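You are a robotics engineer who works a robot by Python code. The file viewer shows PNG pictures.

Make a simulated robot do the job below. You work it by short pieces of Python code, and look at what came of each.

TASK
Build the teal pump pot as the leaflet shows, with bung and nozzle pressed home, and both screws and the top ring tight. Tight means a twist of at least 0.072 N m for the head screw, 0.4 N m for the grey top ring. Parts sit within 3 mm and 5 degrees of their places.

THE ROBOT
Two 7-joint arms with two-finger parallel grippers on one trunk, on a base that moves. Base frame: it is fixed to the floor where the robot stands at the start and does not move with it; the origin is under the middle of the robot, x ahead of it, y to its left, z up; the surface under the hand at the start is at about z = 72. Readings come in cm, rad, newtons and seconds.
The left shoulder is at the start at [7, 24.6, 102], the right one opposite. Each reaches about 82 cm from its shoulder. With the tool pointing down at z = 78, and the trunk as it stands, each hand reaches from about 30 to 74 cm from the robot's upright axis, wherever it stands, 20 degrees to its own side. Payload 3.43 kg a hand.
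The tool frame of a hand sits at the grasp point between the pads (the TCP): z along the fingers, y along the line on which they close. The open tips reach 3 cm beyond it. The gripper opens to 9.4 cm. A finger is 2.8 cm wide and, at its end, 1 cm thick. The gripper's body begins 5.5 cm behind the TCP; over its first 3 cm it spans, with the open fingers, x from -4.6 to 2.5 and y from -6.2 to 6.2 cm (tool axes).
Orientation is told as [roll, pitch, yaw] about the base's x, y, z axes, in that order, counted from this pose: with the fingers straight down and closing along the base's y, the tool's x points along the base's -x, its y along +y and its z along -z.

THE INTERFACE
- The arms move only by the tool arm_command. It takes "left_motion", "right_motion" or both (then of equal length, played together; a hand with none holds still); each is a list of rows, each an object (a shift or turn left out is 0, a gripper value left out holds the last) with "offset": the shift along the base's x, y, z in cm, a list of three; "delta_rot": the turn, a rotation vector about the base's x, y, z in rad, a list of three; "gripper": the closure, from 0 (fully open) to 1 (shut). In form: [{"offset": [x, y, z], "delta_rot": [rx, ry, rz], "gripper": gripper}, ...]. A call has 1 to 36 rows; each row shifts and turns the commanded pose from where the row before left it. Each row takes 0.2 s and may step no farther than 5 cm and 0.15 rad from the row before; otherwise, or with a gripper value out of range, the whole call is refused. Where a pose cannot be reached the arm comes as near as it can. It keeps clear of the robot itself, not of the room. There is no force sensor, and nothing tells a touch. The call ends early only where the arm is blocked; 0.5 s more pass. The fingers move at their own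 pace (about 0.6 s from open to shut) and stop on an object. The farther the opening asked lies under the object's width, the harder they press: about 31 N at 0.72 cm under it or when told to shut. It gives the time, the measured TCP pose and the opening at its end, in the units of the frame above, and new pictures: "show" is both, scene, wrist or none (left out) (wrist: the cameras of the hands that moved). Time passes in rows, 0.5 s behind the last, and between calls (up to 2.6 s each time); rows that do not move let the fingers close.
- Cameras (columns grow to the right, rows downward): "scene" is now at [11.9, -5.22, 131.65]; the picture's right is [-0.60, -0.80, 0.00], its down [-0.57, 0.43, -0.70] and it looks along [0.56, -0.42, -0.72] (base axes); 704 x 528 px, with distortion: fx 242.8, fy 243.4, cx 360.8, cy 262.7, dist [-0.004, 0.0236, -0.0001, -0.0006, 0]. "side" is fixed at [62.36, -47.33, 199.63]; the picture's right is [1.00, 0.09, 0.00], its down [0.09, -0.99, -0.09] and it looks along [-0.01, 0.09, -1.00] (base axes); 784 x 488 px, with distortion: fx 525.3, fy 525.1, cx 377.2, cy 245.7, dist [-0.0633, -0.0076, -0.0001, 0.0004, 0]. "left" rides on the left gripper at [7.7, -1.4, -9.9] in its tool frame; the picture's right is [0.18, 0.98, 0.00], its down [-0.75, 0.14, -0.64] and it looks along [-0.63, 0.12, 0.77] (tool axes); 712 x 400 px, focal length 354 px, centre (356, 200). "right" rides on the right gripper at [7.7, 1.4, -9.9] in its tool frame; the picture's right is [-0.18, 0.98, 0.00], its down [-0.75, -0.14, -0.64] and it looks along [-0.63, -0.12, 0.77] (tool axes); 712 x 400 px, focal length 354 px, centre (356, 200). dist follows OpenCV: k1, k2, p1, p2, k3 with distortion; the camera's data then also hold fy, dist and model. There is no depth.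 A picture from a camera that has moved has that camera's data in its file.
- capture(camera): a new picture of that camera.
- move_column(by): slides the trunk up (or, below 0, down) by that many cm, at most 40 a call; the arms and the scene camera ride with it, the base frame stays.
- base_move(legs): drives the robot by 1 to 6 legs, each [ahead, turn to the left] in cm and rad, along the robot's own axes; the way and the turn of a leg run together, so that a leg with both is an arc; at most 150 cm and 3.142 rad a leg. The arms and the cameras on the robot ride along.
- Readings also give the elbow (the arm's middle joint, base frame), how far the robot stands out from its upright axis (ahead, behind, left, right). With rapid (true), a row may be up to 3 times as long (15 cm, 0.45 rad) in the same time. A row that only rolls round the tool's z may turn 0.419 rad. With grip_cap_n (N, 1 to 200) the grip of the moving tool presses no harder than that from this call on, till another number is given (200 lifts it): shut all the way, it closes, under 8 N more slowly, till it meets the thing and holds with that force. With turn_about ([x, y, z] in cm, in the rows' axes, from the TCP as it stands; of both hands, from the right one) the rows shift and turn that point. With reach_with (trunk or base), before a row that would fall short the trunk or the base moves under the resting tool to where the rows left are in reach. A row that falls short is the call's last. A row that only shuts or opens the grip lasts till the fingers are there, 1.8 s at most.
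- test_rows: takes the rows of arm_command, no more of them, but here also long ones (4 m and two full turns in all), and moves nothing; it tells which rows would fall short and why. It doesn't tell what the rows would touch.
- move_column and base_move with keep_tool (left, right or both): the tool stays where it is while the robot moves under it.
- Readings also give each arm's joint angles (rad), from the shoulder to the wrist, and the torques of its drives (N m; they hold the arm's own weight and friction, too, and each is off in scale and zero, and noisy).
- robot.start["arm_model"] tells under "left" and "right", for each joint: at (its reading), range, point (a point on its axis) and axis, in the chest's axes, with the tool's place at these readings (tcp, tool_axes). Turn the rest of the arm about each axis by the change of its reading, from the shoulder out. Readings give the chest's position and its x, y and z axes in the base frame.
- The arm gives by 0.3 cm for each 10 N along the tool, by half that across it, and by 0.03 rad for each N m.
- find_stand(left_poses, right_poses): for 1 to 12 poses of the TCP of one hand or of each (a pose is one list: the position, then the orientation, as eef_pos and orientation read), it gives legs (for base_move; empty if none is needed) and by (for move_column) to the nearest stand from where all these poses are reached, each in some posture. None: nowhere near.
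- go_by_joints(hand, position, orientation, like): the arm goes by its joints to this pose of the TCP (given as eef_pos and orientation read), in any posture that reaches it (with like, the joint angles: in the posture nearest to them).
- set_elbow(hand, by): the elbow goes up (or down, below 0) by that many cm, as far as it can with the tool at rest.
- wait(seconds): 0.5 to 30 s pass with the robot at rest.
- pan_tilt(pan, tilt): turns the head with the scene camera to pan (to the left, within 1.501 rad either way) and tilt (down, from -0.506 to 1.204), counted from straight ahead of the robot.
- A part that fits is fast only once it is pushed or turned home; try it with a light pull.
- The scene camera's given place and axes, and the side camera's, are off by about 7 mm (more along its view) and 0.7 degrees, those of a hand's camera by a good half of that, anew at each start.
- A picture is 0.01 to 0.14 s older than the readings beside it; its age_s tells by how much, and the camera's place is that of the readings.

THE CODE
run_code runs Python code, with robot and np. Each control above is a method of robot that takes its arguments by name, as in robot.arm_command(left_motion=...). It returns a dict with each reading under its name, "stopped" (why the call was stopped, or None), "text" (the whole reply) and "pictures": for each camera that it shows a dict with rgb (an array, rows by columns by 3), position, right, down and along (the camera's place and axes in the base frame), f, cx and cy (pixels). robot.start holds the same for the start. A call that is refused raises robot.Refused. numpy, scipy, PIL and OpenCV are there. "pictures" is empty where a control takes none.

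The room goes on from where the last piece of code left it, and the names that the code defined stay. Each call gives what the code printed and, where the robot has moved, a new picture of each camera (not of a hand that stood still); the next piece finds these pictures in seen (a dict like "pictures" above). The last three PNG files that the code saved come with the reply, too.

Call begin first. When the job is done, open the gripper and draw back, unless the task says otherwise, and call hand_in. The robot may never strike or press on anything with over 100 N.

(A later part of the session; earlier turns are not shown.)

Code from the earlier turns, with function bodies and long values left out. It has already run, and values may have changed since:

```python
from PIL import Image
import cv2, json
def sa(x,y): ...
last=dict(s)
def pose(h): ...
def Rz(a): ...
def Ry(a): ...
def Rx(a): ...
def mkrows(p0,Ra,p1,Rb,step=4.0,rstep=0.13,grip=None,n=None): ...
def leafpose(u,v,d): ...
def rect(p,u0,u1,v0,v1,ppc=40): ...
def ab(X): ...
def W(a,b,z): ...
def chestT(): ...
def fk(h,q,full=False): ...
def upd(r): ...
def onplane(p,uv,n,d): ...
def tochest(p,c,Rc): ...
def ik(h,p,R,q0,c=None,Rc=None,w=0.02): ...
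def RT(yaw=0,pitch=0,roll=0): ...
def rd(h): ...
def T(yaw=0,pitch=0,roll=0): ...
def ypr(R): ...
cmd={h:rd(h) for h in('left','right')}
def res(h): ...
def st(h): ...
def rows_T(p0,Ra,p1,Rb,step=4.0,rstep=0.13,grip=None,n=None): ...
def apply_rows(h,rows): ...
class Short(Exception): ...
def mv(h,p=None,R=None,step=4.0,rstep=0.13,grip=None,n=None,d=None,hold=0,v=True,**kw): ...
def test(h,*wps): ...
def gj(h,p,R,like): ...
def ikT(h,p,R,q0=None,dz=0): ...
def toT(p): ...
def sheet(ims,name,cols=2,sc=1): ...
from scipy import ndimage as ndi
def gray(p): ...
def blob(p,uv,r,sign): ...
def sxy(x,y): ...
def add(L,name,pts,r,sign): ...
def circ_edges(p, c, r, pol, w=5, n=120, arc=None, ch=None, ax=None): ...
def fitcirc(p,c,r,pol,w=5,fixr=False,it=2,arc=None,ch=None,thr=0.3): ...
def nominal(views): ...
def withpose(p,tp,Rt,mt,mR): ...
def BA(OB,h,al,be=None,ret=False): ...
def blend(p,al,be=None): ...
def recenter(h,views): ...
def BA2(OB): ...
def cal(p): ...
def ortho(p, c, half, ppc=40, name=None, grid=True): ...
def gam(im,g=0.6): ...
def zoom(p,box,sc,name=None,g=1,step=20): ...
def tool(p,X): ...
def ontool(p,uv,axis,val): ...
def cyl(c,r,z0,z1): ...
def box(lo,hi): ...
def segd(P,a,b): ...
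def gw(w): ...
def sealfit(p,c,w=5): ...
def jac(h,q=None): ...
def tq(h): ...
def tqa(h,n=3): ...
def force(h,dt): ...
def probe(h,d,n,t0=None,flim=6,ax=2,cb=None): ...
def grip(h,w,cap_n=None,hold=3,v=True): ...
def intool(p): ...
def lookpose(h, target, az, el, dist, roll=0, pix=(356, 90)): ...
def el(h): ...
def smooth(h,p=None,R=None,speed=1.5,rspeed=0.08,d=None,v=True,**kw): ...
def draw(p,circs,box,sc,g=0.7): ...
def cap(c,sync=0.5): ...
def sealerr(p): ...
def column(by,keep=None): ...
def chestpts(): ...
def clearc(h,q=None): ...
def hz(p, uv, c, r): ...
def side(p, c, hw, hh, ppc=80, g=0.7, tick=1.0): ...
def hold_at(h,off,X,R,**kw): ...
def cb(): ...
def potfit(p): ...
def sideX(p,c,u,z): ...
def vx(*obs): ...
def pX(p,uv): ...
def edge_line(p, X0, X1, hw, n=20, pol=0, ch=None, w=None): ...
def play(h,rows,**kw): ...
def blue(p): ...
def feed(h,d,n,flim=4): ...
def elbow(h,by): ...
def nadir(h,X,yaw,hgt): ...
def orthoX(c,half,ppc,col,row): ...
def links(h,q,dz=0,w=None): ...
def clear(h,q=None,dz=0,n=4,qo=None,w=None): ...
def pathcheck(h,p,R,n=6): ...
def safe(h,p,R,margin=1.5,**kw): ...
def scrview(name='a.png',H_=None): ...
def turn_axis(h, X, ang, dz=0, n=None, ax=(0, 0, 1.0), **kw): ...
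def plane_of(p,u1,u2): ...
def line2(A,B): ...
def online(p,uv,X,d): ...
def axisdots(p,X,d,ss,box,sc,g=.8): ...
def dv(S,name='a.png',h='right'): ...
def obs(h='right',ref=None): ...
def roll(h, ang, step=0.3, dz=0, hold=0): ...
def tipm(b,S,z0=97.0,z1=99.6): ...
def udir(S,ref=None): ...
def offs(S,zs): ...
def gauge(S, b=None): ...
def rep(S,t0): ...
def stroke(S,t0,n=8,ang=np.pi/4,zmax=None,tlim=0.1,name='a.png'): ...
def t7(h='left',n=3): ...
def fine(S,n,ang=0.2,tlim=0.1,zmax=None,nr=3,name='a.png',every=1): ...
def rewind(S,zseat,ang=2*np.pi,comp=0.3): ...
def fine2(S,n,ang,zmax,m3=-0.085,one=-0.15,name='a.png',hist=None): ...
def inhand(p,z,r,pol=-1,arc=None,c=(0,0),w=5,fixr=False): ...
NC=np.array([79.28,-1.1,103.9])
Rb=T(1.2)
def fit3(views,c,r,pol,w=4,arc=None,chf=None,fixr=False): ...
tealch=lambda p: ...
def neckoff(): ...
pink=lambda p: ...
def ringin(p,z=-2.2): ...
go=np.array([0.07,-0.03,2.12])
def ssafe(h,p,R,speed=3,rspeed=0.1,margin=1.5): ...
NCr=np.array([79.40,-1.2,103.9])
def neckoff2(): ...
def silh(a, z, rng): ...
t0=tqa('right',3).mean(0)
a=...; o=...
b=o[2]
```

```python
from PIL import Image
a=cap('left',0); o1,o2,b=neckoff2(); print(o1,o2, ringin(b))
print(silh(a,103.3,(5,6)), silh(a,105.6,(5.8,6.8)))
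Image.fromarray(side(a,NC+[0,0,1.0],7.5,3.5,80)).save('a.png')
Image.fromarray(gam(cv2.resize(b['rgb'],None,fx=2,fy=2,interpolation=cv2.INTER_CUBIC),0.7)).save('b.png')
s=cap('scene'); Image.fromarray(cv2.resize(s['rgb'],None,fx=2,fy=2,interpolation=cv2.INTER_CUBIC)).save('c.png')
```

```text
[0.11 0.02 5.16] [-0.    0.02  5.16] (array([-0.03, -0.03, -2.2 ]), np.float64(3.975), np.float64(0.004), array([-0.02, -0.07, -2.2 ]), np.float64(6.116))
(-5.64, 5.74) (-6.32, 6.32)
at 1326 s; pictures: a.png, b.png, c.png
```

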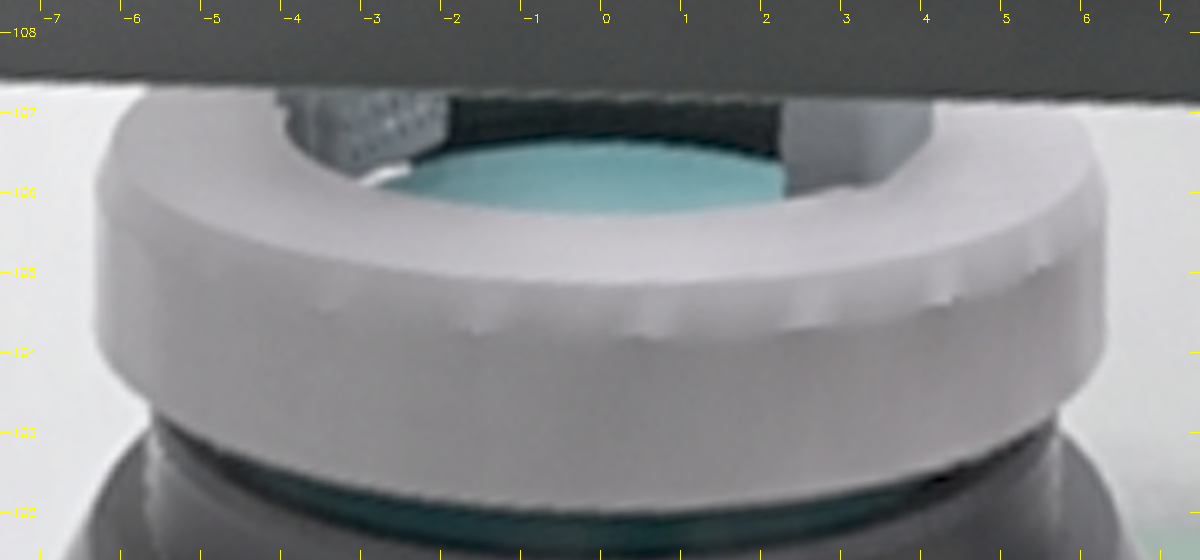

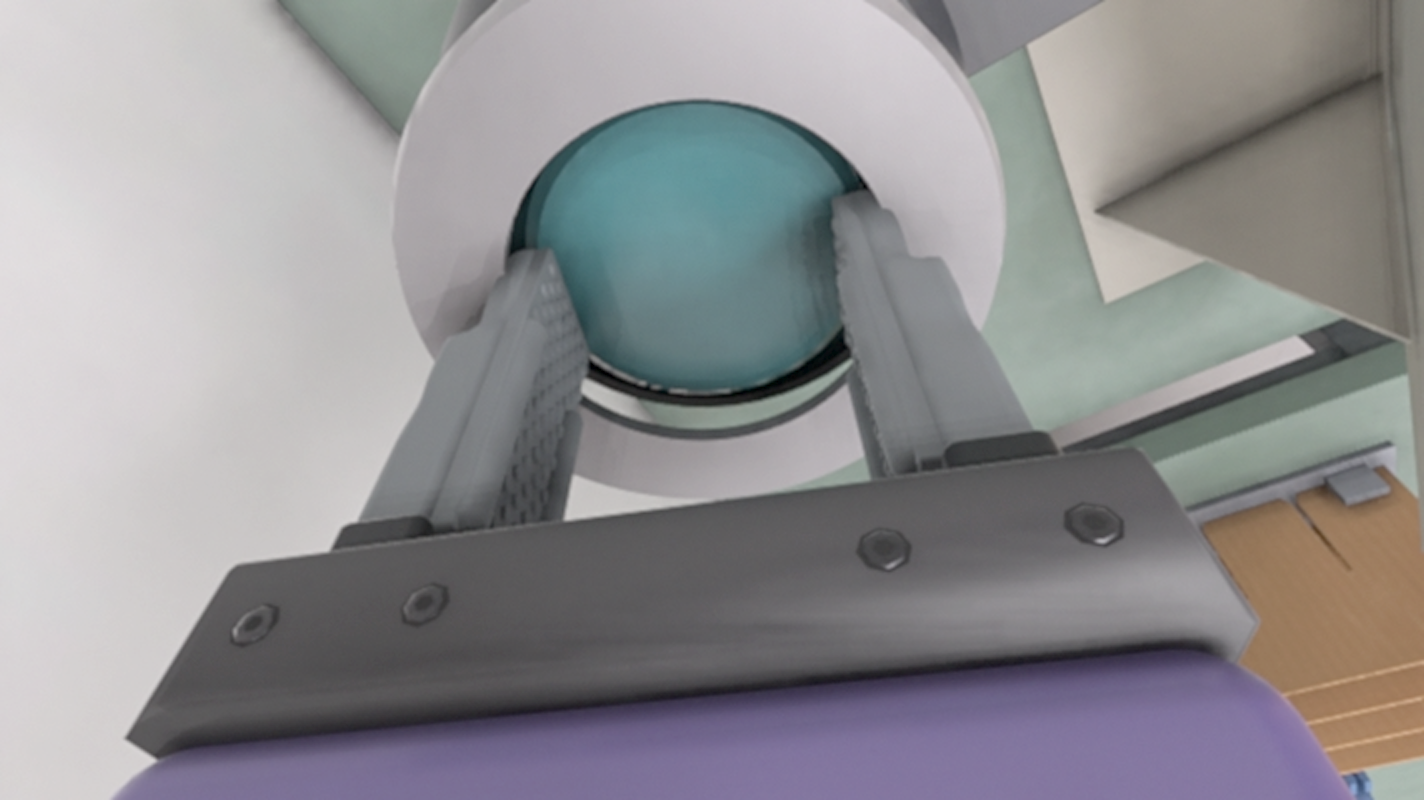

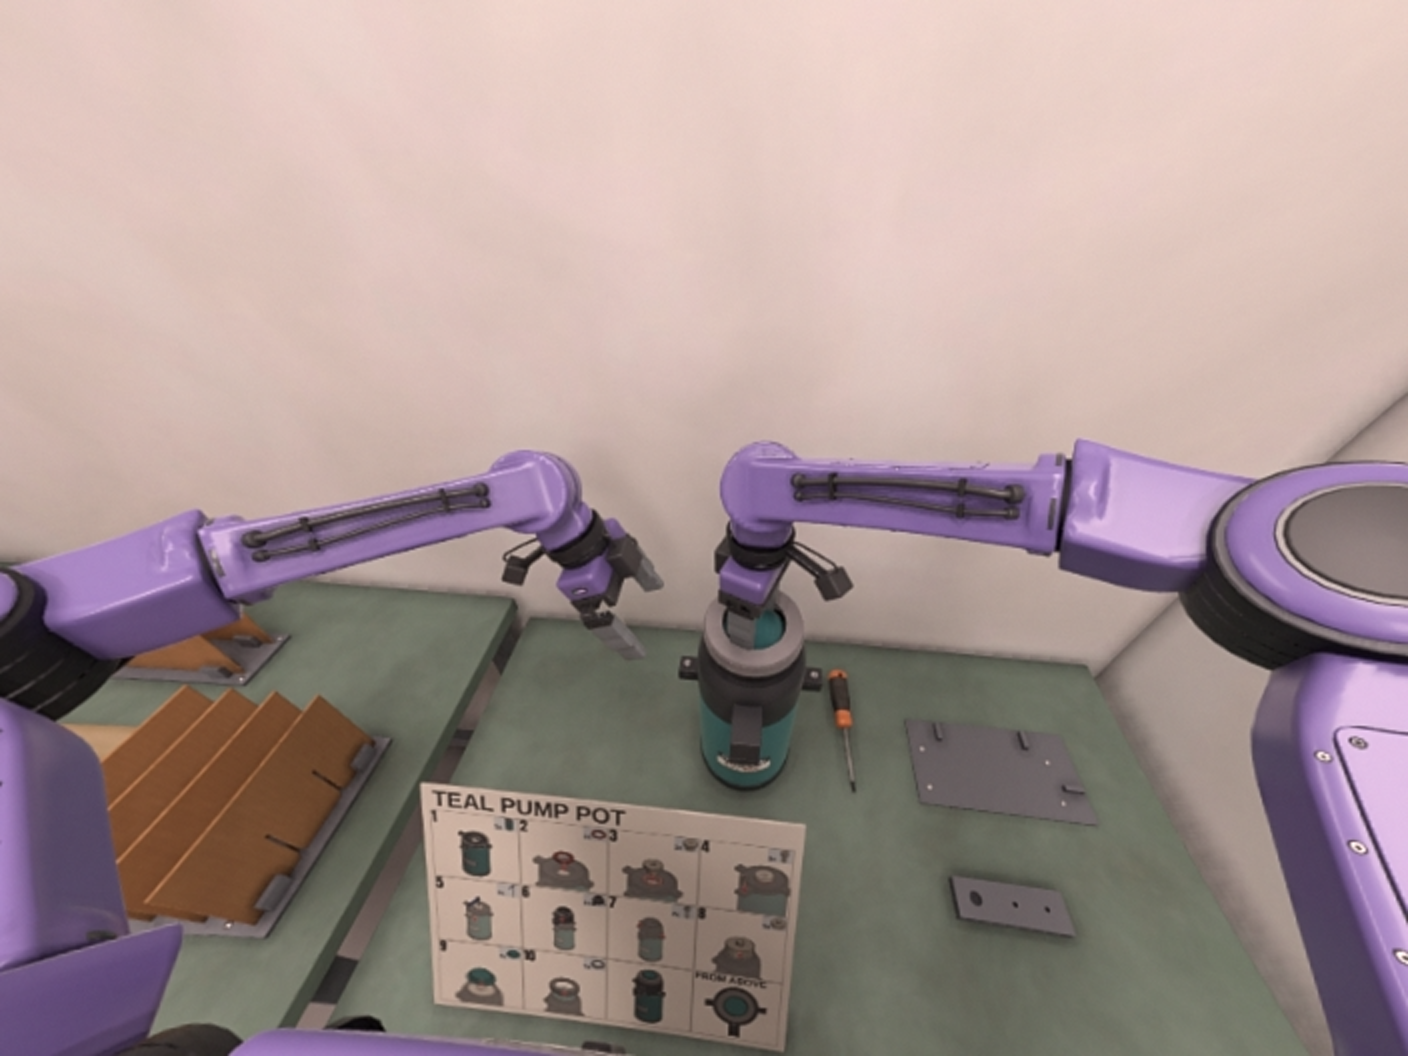

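```python
mv('right',d=[0,0,-0.08],hold=1)
grip('right',4.4,cap_n=200)
a=cap('left',0); b=cap('right',0)
Image.fromarray(side(a,NC+[0,0,0.5],7.5,3.5,80)).save('a.png')
Image.fromarray(gam(cv2.resize(b['rgb'],None,fx=2,fy=2,interpolation=cv2.INTER_CUBIC),0.7)).save('b.png')
```

```text
r cmd [ 79.53  -1.09 108.91] ypr [1.2 0.  0. ] res [-0.13  0.13  0.01] [ 0.005 -0.004  0.001] w 5.68 q [ 2.05  0.21  1.1   1.55 -0.64 -1.49  0.38]
r cmd [ 79.53  -1.09 108.91] ypr [1.2 0.  0. ] res [-0.16  0.16  0.03] [ 0.005 -0.004  0.001] w 4.39 q [ 2.05  0.21  1.1   1.55 -0.63 -1.49  0.38]
at 1330 s; pictures: scene, right, side, a.png, b.png
```

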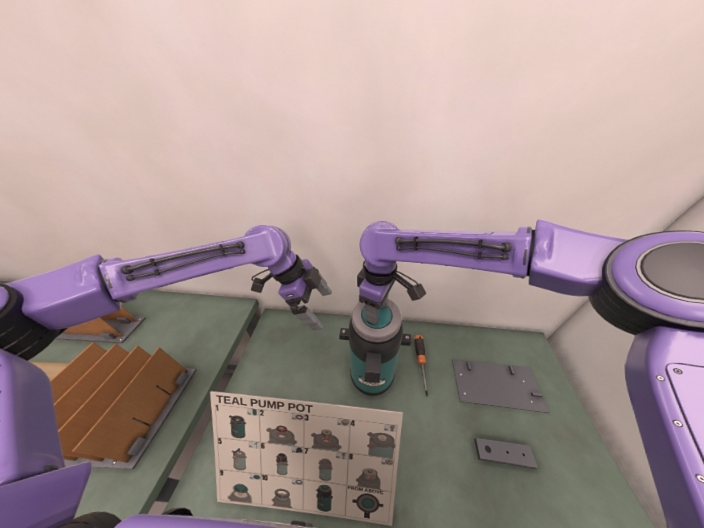

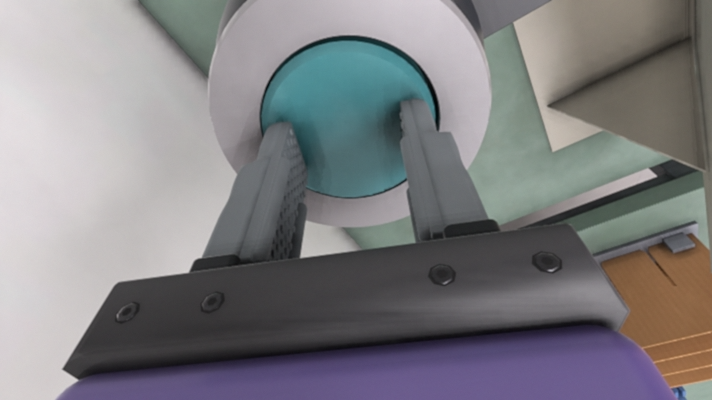

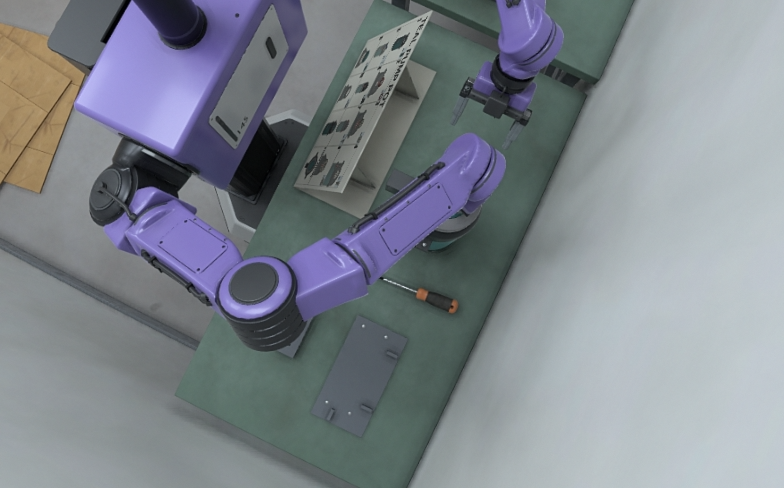

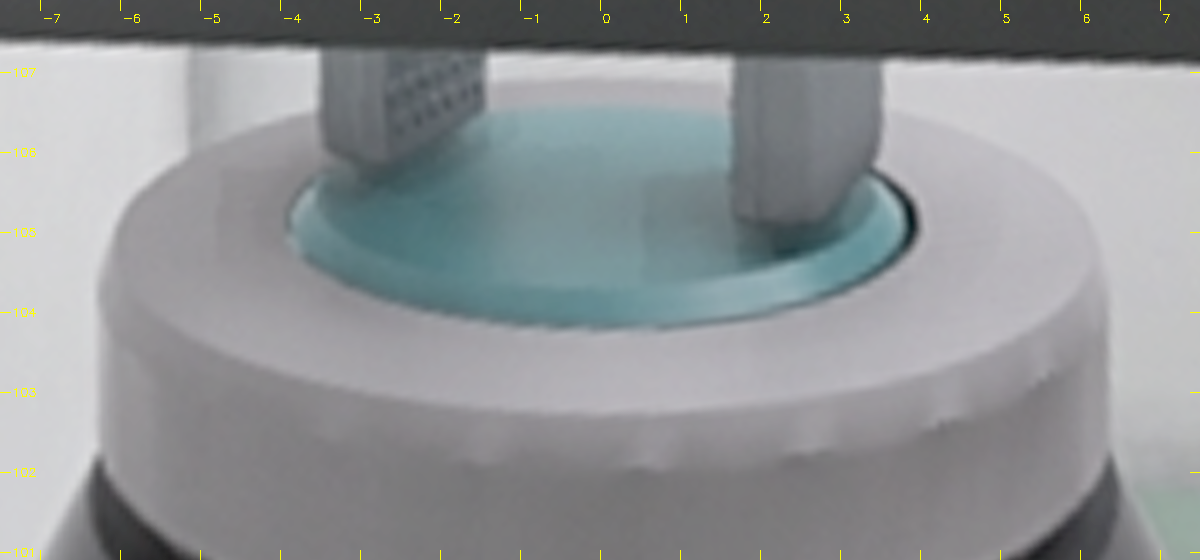

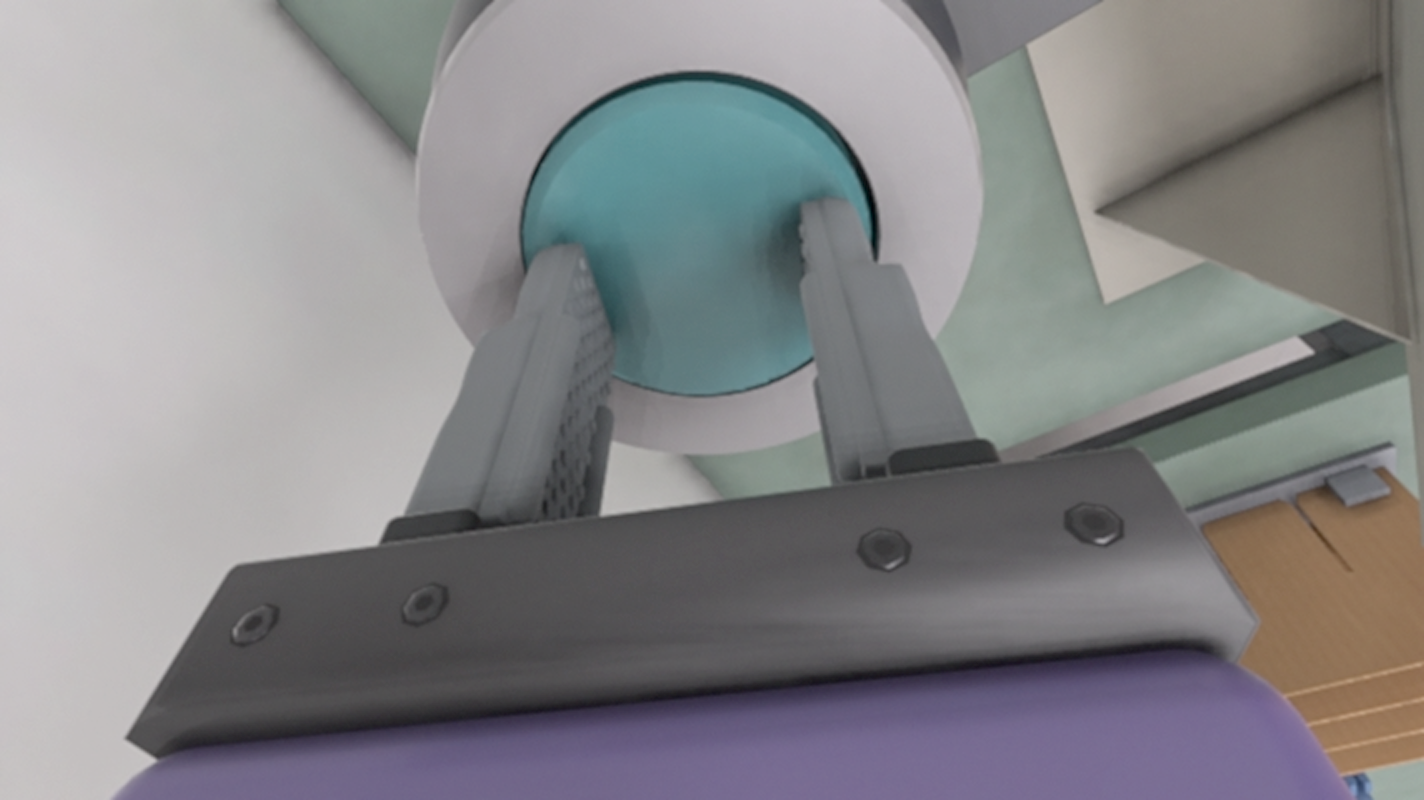

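```python
smooth('right',d=[0,0,1.5]); grip('right',9.4)
a=cap('left',0); b=cap('right',0.8); st('right')
print(fit3([a,b],[79.35,-1.15,105.1],6.06,-1,w=4,chf=pink))
for p in (a,b):
    print(fitcirc(p,[79.35,-1.15,105.1],6.06,-1,w=4,ch=pink(p)), fitcirc(p,[79.35,-1.15,105.1],3.95,1,w=4,ch=pink(p)))
A0=a;B0=b
Image.fromarray(side(a,NC+[0,0,-1.0],7.5,5,80)).save('a.png')
Image.fromarray(gam(cv2.resize(b['rgb'],None,fx=2,fy=2,interpolation=cv2.INTER_CUBIC),0.7)).save('b.png')
Image.fromarray(gam(cv2.resize(a['rgb'],None,fx=2,fy=2,interpolation=cv2.INTER_CUBIC),0.7)).save('c.png')
```

```text
r cmd [ 79.53  -1.09 110.41] ypr [1.2 0.  0. ] res [-0.28  0.    0.05] [ 0.005 -0.004  0.001] w 4.39 q [ 2.07  0.22  1.13  1.54 -0.61 -1.54  0.39]
r cmd [ 79.53  -1.09 110.41] ypr [1.2 0.  0. ] res [-0.26  0.01  0.02] [ 0.005 -0.004  0.001] w 9.35 q [ 2.07  0.22  1.13  1.54 -0.61 -1.54  0.39]
r cmd [ 79.37  -1.12 110.43] ypr [ 1.201 -0.004 -0.002] res [-0.1   0.04  0.  ] [ 0.001 -0.001 -0.   ] w 9.35 q [ 2.07  0.22  1.13  1.54 -0.61 -1.54  0.39]
(array([ 79.26,  -1.21, 105.28]), 6.02, 0.011)
(array([ 79.277,  -1.738, 105.1  ]), np.float64(6.123745454059025), np.float64(0.013220061163453867), 40) (array([ 79.298,  -1.799, 105.1  ]), np.float64(4.046107087323938), np.float64(0.024574196041232454), 120)
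(array([ 79.326,  -1.136, 105.1  ]), np.float64(6.0947293193842595), np.float64(0.006539842526294137), 49) (array([ 79.335,  -1.141, 105.1  ]), np.float64(3.983815323324728), np.float64(0.004467191612189669), 120)
at 1332 s; pictures: scene, right, side, a.png, b.png, c.png
```

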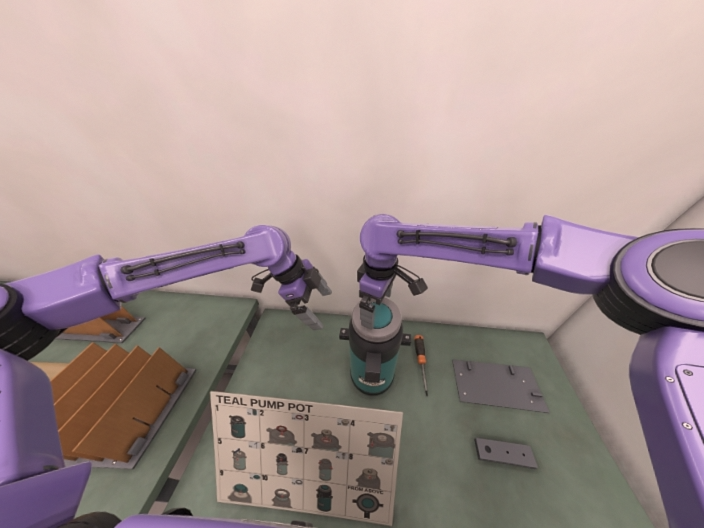

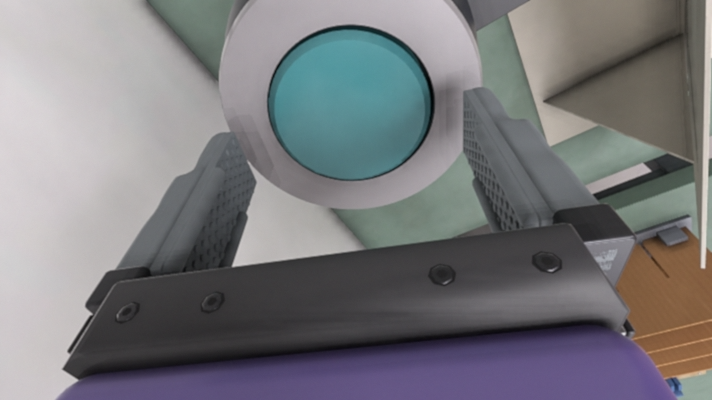

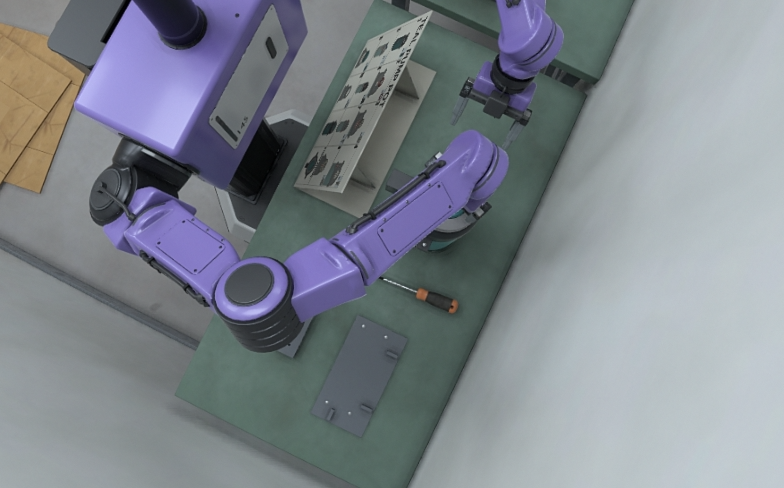

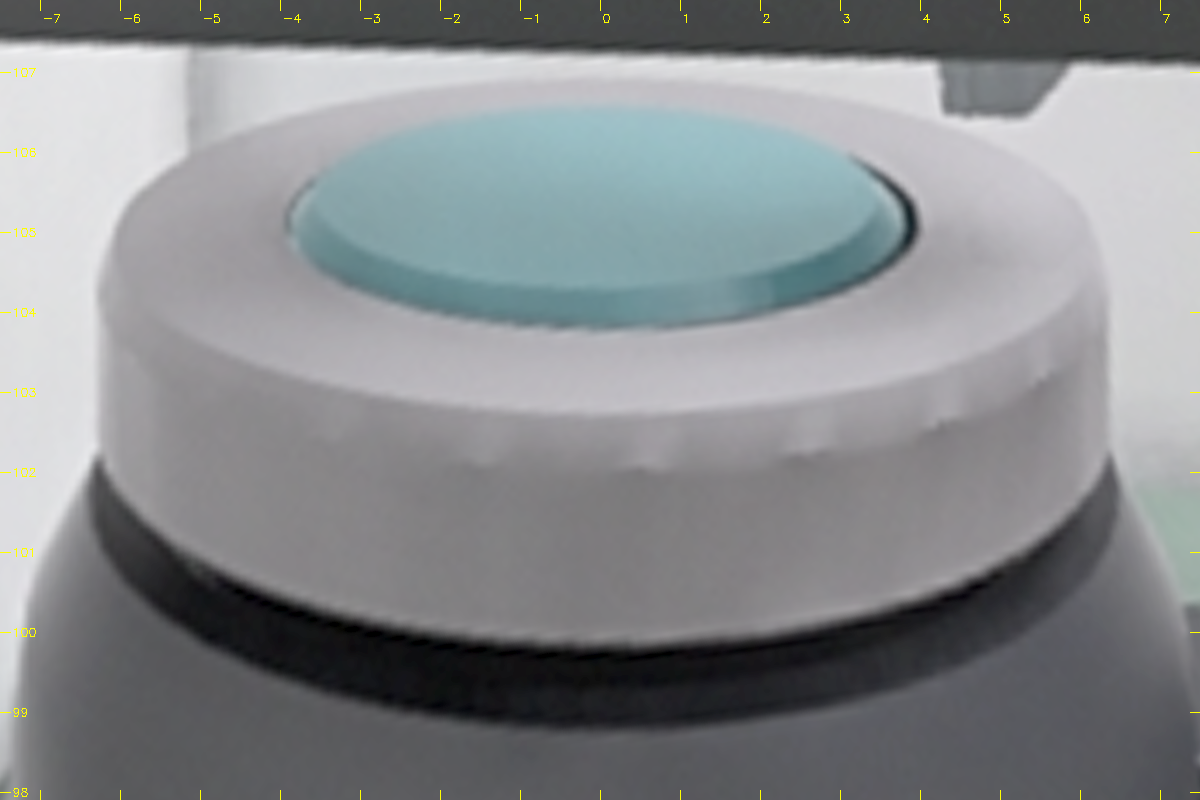

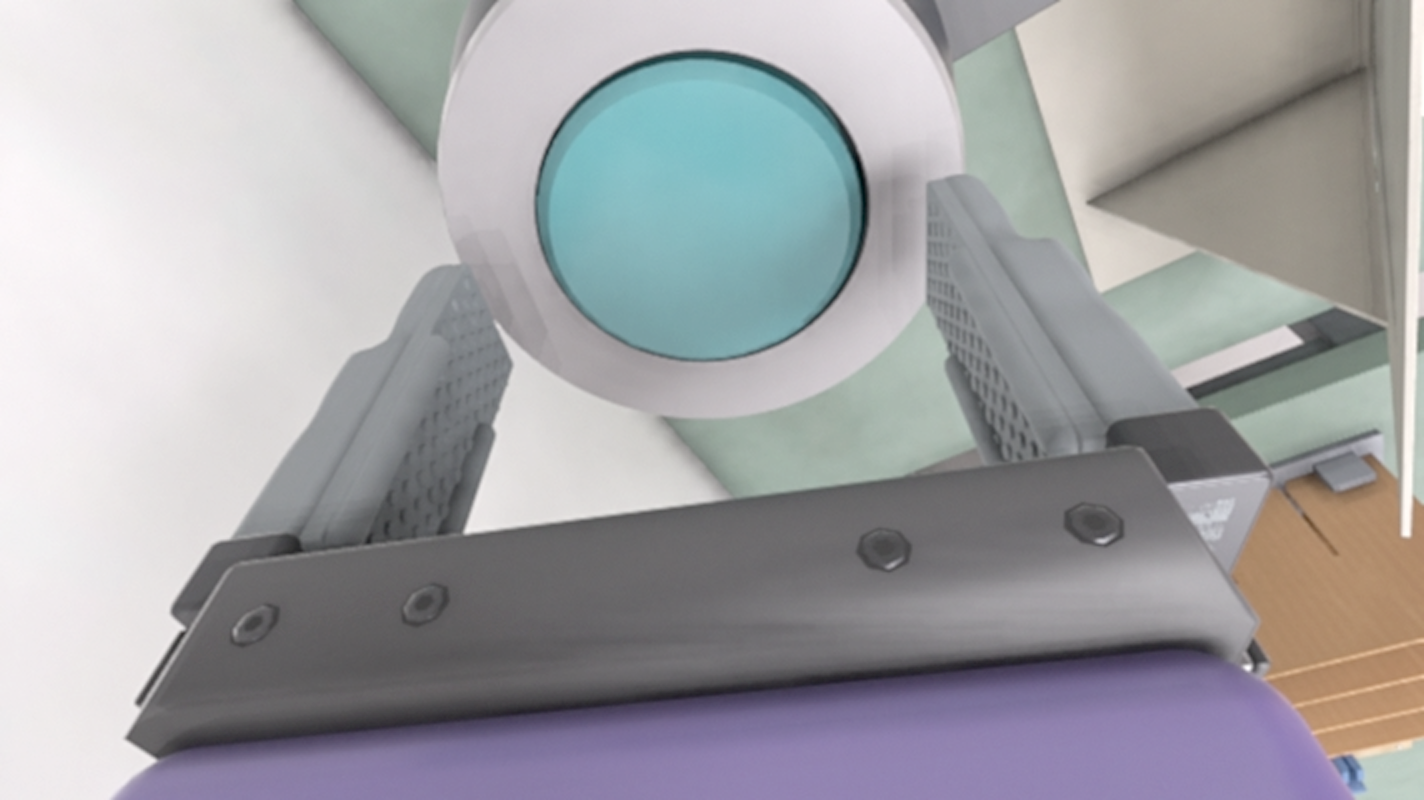

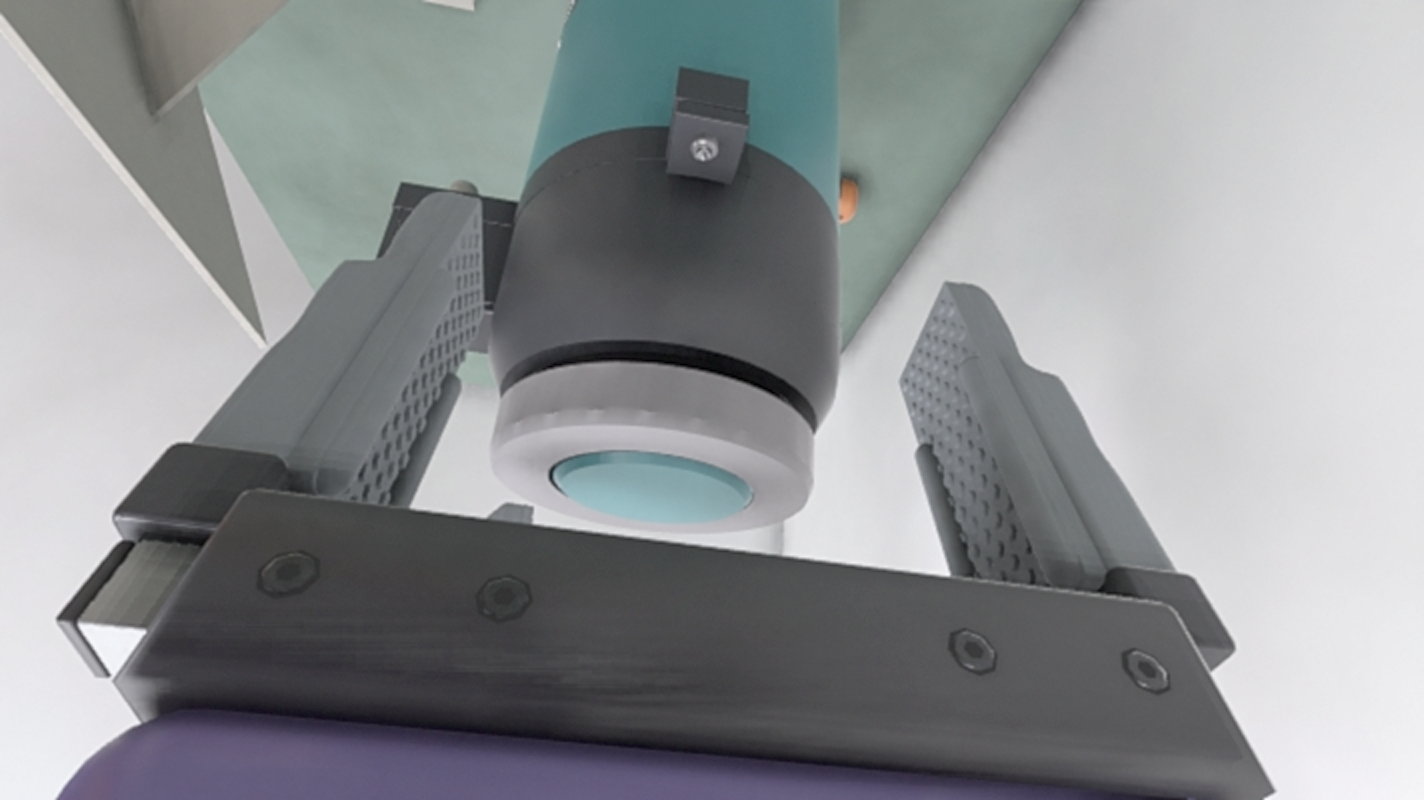

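```python
print([ (j['range']) for j in robot.start['arm_model']['right']['joints']] if 'joints' in robot.start['arm_model']['right'] else robot.start['arm_model']['right'])
print(tool(b,[79.33,-1.14,105.1]))
roll('right',1.4,0.2); st('right'); print(el('right'))
b=cap('right',0.8); c=fitcirc(b,[79.35,-1.15,105.15],3.97,1,w=4,ch=pink(b)); print(c,tool(b,c[0]))
```

```text
{'at': [2.96008, -0.13683, -0.87476, 1.50971, 0.87633, -1.97728, -0.20019], 'range': [[-1.15192, 2.96706], [-0.40143, 2.56563], [-2.56563, 2.56563], [0.03491, 2.51327], [-2.86234, 2.86234], [-2.86234, 2.86234], [-3.00197, 3.00197]], 'point': [[6.99, -17.69, 0.01], [6.99, -24.61, 0.01], [8.54, -23.43, 8.47], [14.09, -22.92, 28.19], [21.56, -30.41, 31.57], [36.55, -47.47, 32.64], [36.56, -47.48, 27.14]], 'axis': [[0.0, -1.0, 0.0001], [0.9836, 0.0, -0.1804], [0.1787, 0.1365, 0.9744], [0.739, 0.6352, -0.2245], [0.6593, -0.7504, 0.0469], [-0.172, -0.8489, -0.4998], [0.0003, -0.0005, -1.0]], 'slides': [False, False, False, False, False, False, False], 'tcp': [36.56, -47.48, 13.64], 'tool_axes': [[-1.0, -0.0001, -0.0003], [-0.0001, 1.0, -0.0005], [0.0003, -0.0005, -1.0]]}
[0.044 0.015 5.332]
r cmd [ 79.37  -1.12 110.43] ypr [ 2.601  0.001 -0.005] res [-0.14  0.    0.04] [ 0.001 -0.004  0.003] w 9.35 q [ 1.83  0.29  1.41  1.54 -0.77 -1.79 -0.82]
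[ 64.9 -31.5 131.4]
(array([ 79.24 ,  -1.207, 105.15 ]), np.float64(3.965388612272792), np.float64(0.004026291790717895), 116) [-0.083  0.104  5.318]
at 1334 s; pictures: scene, right, side
```

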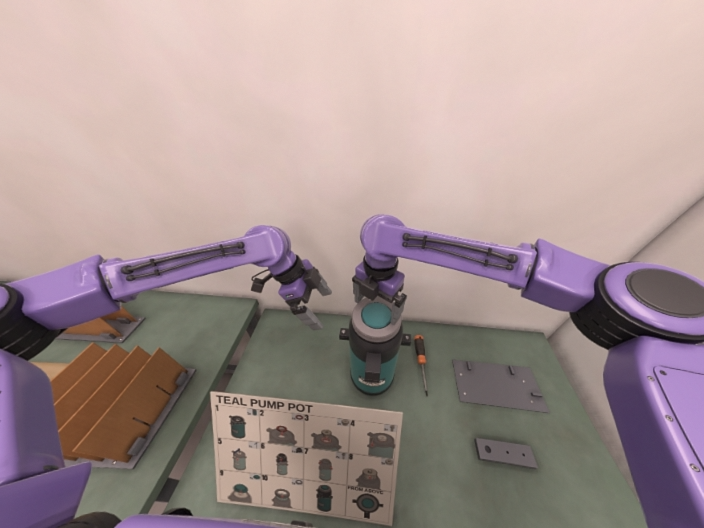

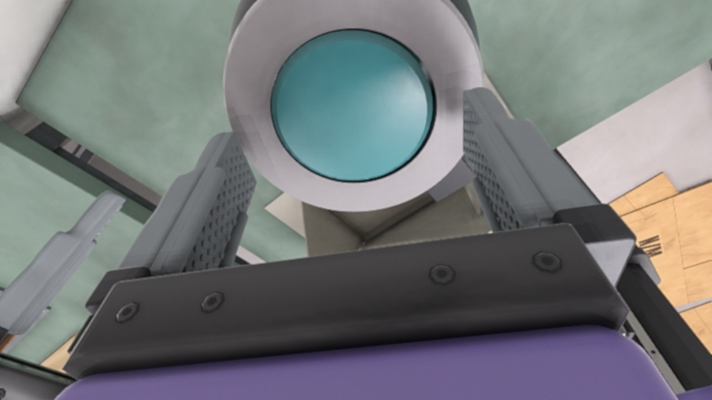

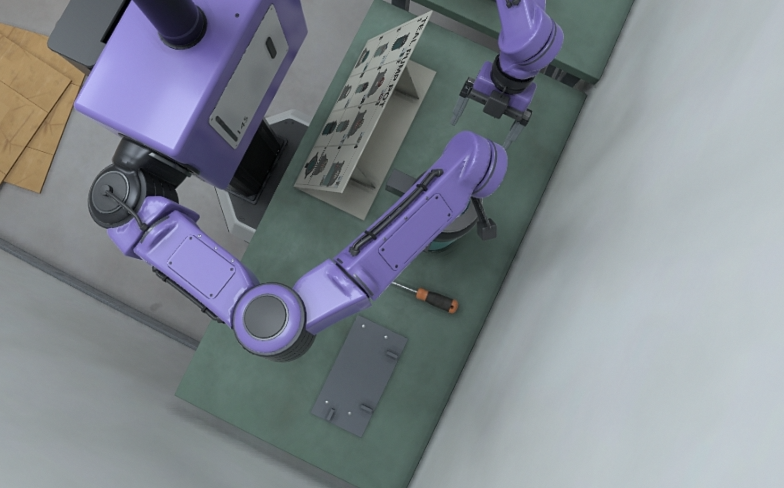

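```python
mv('right',d=[-0.05,-0.03,-1.0],v=False)
BASE=[]
for i in range(8):
    roll('right',-0.3,0.15); BASE.append((ypr(cmd['right'][1])[0],tq('right'),np.array(last['right_joint angles'])))
    print(round(BASE[-1][0],2),np.round(tq('right'),2),np.round(res('right')[0],2),np.round(BASE[-1][2],2),clear('right',n=1))
roll('right',2.4,0.3); st('right'); print(tq('right'))
```

```text
2.3 [15.53  2.39  7.24 -1.92 -0.05  0.03 -0.08] [-0.09  0.11  0.04] [ 1.87  0.28  1.34  1.56 -0.76 -1.72 -0.55] [(2.0, 'f1', 'pot')]
2.0 [15.71  1.75  6.95 -2.36  0.03  0.01 -0.07] [-0.14  0.15 -0.  ] [ 1.93  0.27  1.27  1.56 -0.73 -1.65 -0.3 ] [(1.9, 'f1', 'pot')]
1.7 [15.4   3.02  6.56 -2.74  0.02  0.06 -0.05] [0.09 0.11 0.05] [ 1.97  0.26  1.22  1.56 -0.7  -1.6  -0.04] [(2.2, 'f1', 'pot')]
1.4 [15.08  2.01  6.53 -3.07  0.02  0.1  -0.02] [ 0.02 -0.01  0.14] [ 2.01  0.24  1.17  1.55 -0.66 -1.56  0.22] [(2.1, 'f1', 'pot')]
1.1 [15.09  2.59  6.1  -3.55  0.02  0.07 -0.03] [ 0.04  0.15 -0.06] [ 2.07  0.21  1.09  1.55 -0.61 -1.5   0.47] [(2.1, 'f1', 'pot')]
0.8 [15.06  3.55  5.77 -3.91  0.    0.07 -0.06] [-0.11 -0.04  0.04] [ 2.12  0.19  1.04  1.55 -0.58 -1.44  0.72] [(2.0, 'f2', 'pot')]
0.5 [14.05  3.29  5.52 -4.79 -0.06  0.05 -0.1 ] [ 0.12 -0.01 -0.12] [ 2.17  0.15  0.98  1.55 -0.52 -1.39  0.97] [(2.0, 'f2', 'pot')]
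0.2 [14.85  3.56  4.95 -4.58  0.08  0.12 -0.02] [ 0.15  0.02 -0.09] [ 2.21  0.12  0.92  1.55 -0.47 -1.35  1.23] [(2.2, 'f2', 'pot')]
r cmd [ 79.28  -1.2  109.46] ypr [ 2.604  0.005 -0.007] res [ 0.09  0.11 -0.08] [ 0.001 -0.002  0.002] w 9.35 q [ 1.82  0.29  1.4   1.55 -0.79 -1.78 -0.83]
[15.77  1.21  7.75 -1.82  0.01 -0.08 -0.1 ]
at 1344 s; pictures: scene, right, side
```

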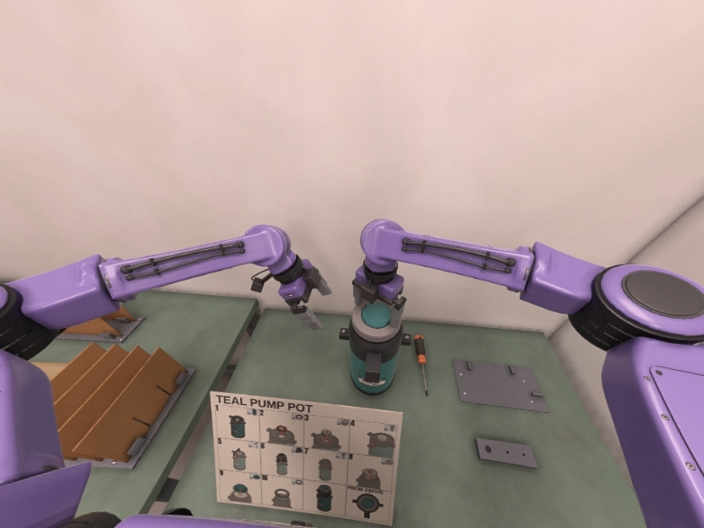

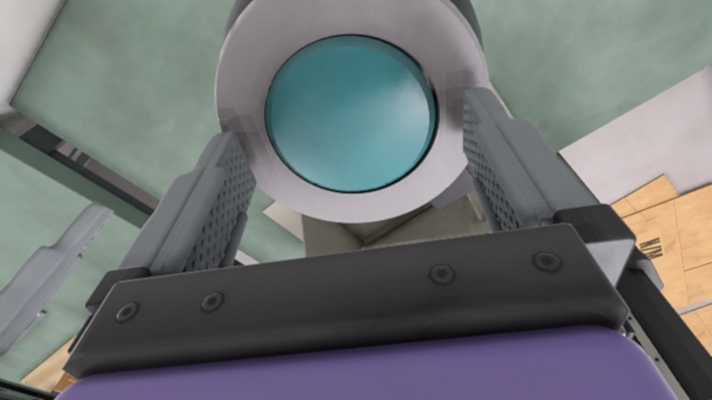

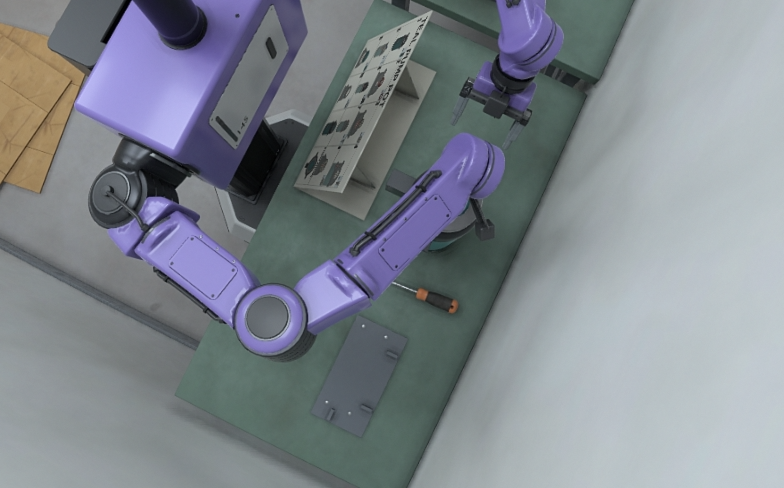

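```python
mv('right',d=[0,0,-0.7]); t0=tqa('right',3).mean(0); print(np.round(t0,2))
F=probe('right',[0,0,-0.15],8,t0=t0,flim=9)
a=cap('left',0); b=cap('right',0)
Image.fromarray(side(a,NC+[0,0,0.0],7.5,4,80)).save('a.png')
```

```text
r cmd [ 79.28  -1.2  108.76] ypr [ 2.604  0.005 -0.007] res [ 0.03  0.08 -0.13] [ 0.001  0.    -0.001] w 9.35 q [ 1.81  0.29  1.39  1.56 -0.81 -1.76 -0.83]
[15.24  1.52  7.56 -1.57 -0.06  0.05 -0.06]
[ 79.28  -1.2  108.61] res [ 0.05  0.22 -0.05] F [ 0.  -0.3 -0.5] [-0.39  0.56 -0.01  0.27 -0.04  0.03 -0.06] 
[ 79.28  -1.2  108.46] res [ 0.07  0.13 -0.06] F [ 0.4  0.6 -0.8] [-0.23 -0.44 -0.24 -0.27 -0.01  0.02 -0.01] 
[ 79.28  -1.2  108.31] res [0.09 0.01 0.06] F [ 0.6 -0.3 -2.2] [-0.84 -0.36 -0.85 -0.54 -0.09 -0.19 -0.07] 
[ 79.28  -1.2  108.16] res [0.09 0.01 0.19] F [ 0.7  0.7 -4.4] [-1.24 -0.69 -1.91  0.12 -0.06  0.08 -0.02] 
[ 79.28  -1.2  108.01] res [0.08 0.02 0.32] F [ 0.4  0.8 -8.1] [-3.03 -0.83 -3.01  0.42  0.03  0.13 -0.05] 
[ 79.28  -1.2  107.86] res [0.07 0.02 0.47] F [ -2.9  -0.8 -10.5] [-4.44 -0.65 -4.38  2.1   0.47  0.13  0.07]
at 1348 s; pictures: scene, right, side, a.png
```

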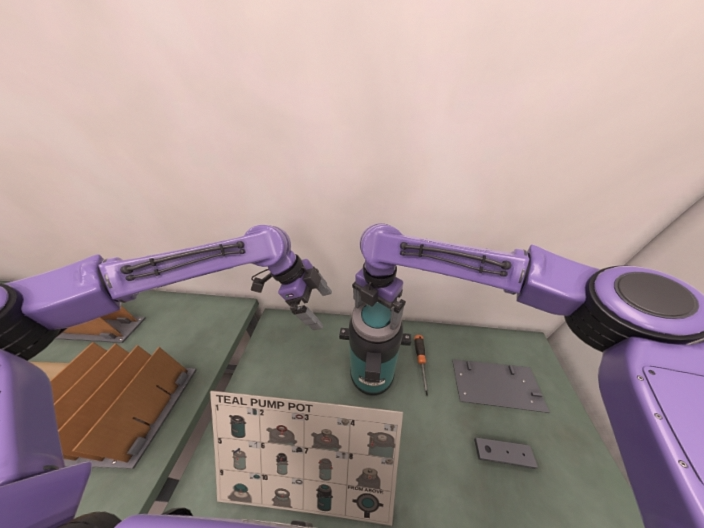

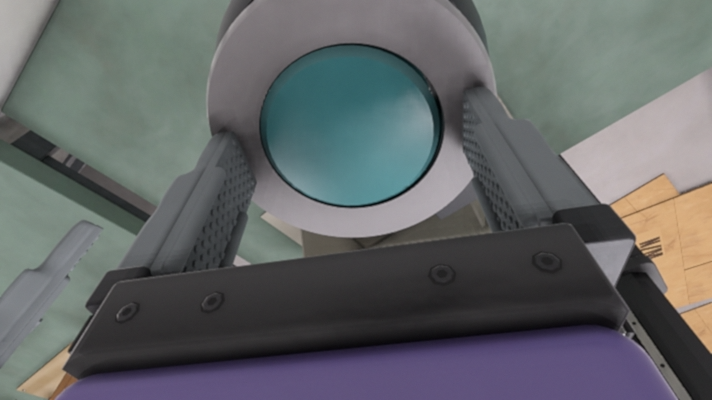

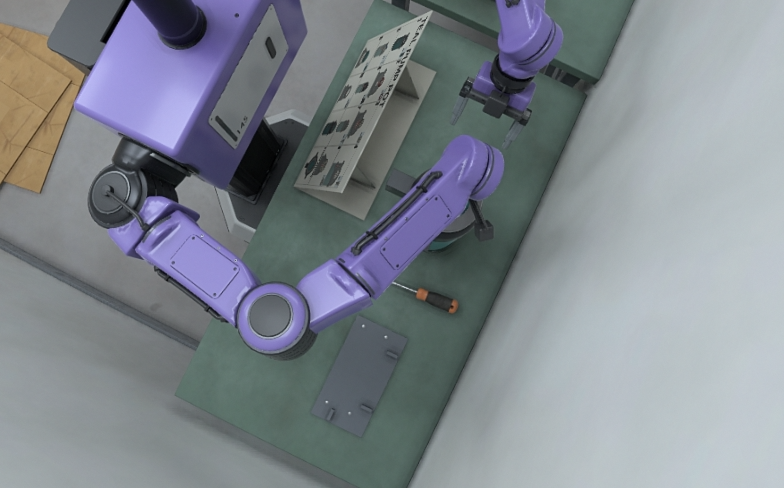

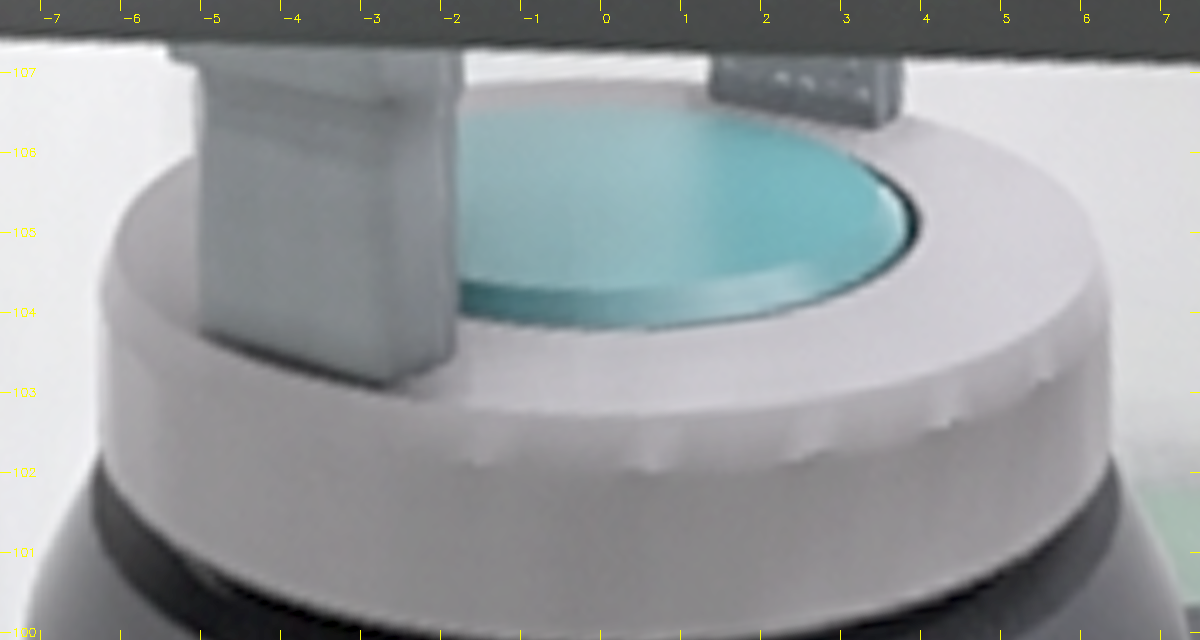

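```python
def gray(p): return p['rgb'].astype('f4').mean(2)
def shift(p,ref,u,hw=14,s=10):
    x,y=int(u[0]),int(u[1]); t=gray(ref)[y-hw:y+hw,x-hw:x+hw]; I=gray(p)[y-hw-s:y+hw+s,x-hw-s:x+hw+s]
    m=cv2.matchTemplate(I,t,cv2.TM_CCOEFF_NORMED); j,i=np.unravel_index(m.argmax(),m.shape)
    def sub(v,k): 
        return 0 if k in (0,len(v)-1) else 0.5*(v[k-1]-v[k+1])/(v[k-1]-2*v[k]+v[k+1])
    return np.round([i-s+sub(m[j],i),j-s+sub(m[:,i],j)],1)
def fixp(p,ref):
    q=dict(ref); q['rgb']=p['rgb']; return q
def basef(y): 
    Y=np.array([x[0] for x in BASE])[::-1]; Tt=np.array([x[1] for x in BASE]); 
    P=np.polyfit(Y[::-1],Tt,1); return P[0]*y+P[1]
IM=[]
def mon():
    t=tq('right'); y=ypr(cmd['right'][1])[0]; F=force('right',t-basef(y)); a=fixp(cap('left',0),A0)
    IM.append(side(a,NC+[0,0,-0.5],7,4,35))
    print('yaw %.2f'%y,'z %.2f'%rd('right')[0][2],'res',np.round(res('right')[0],2),np.round(res('right')[1][2],3),'F',np.round(F,1),'t7 %.2f'%(t[6]+0.055),'lug',shift(a,A0,(353,70)))
    return t[6]+0.055,F,a
mon()
for i in range(5):
    roll('right',-0.12,0.06); t,F,a=mon()
    if t>0.3: break
Image.fromarray(np.vstack([np.hstack(IM[:3]),np.hstack((IM[3:]+[IM[0]*0]*3)[:3])])).save('a.png')
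```

```text
yaw 2.60 z 108.33 res [0.07 0.02 0.47] -0.004 F [ -2.5  -0.2 -11.7] t7 0.07 lug [ 0.8 -0. ]
yaw 2.48 z 108.33 res [0.08 0.02 0.47] 0.003 F [-0.2  0.9 -9.4] t7 0.07 lug [0.9 0.1]
yaw 2.36 z 108.32 res [0.11 0.01 0.46] 0.002 F [ 0.1  1.7 -9.5] t7 0.07 lug [ 1.  -0.3]
yaw 2.24 z 108.38 res [0.12 0.15 0.52] 0.004 F [ -1.1   1.4 -10. ] t7 0.11 lug [ 1.2 -0.5]
yaw 2.12 z 108.39 res [0.07 0.13 0.53] -0.003 F [-2.3  1.1 -9.1] t7 0.11 lug [ 0.1 -0.2]
yaw 2.00 z 108.37 res [0.13 0.13 0.51] 0.004 F [ 0.1  2.1 -8.8] t7 0.06 lug [ 0.7 -0.1]
at 1352 s; pictures: scene, right, side, a.png
```

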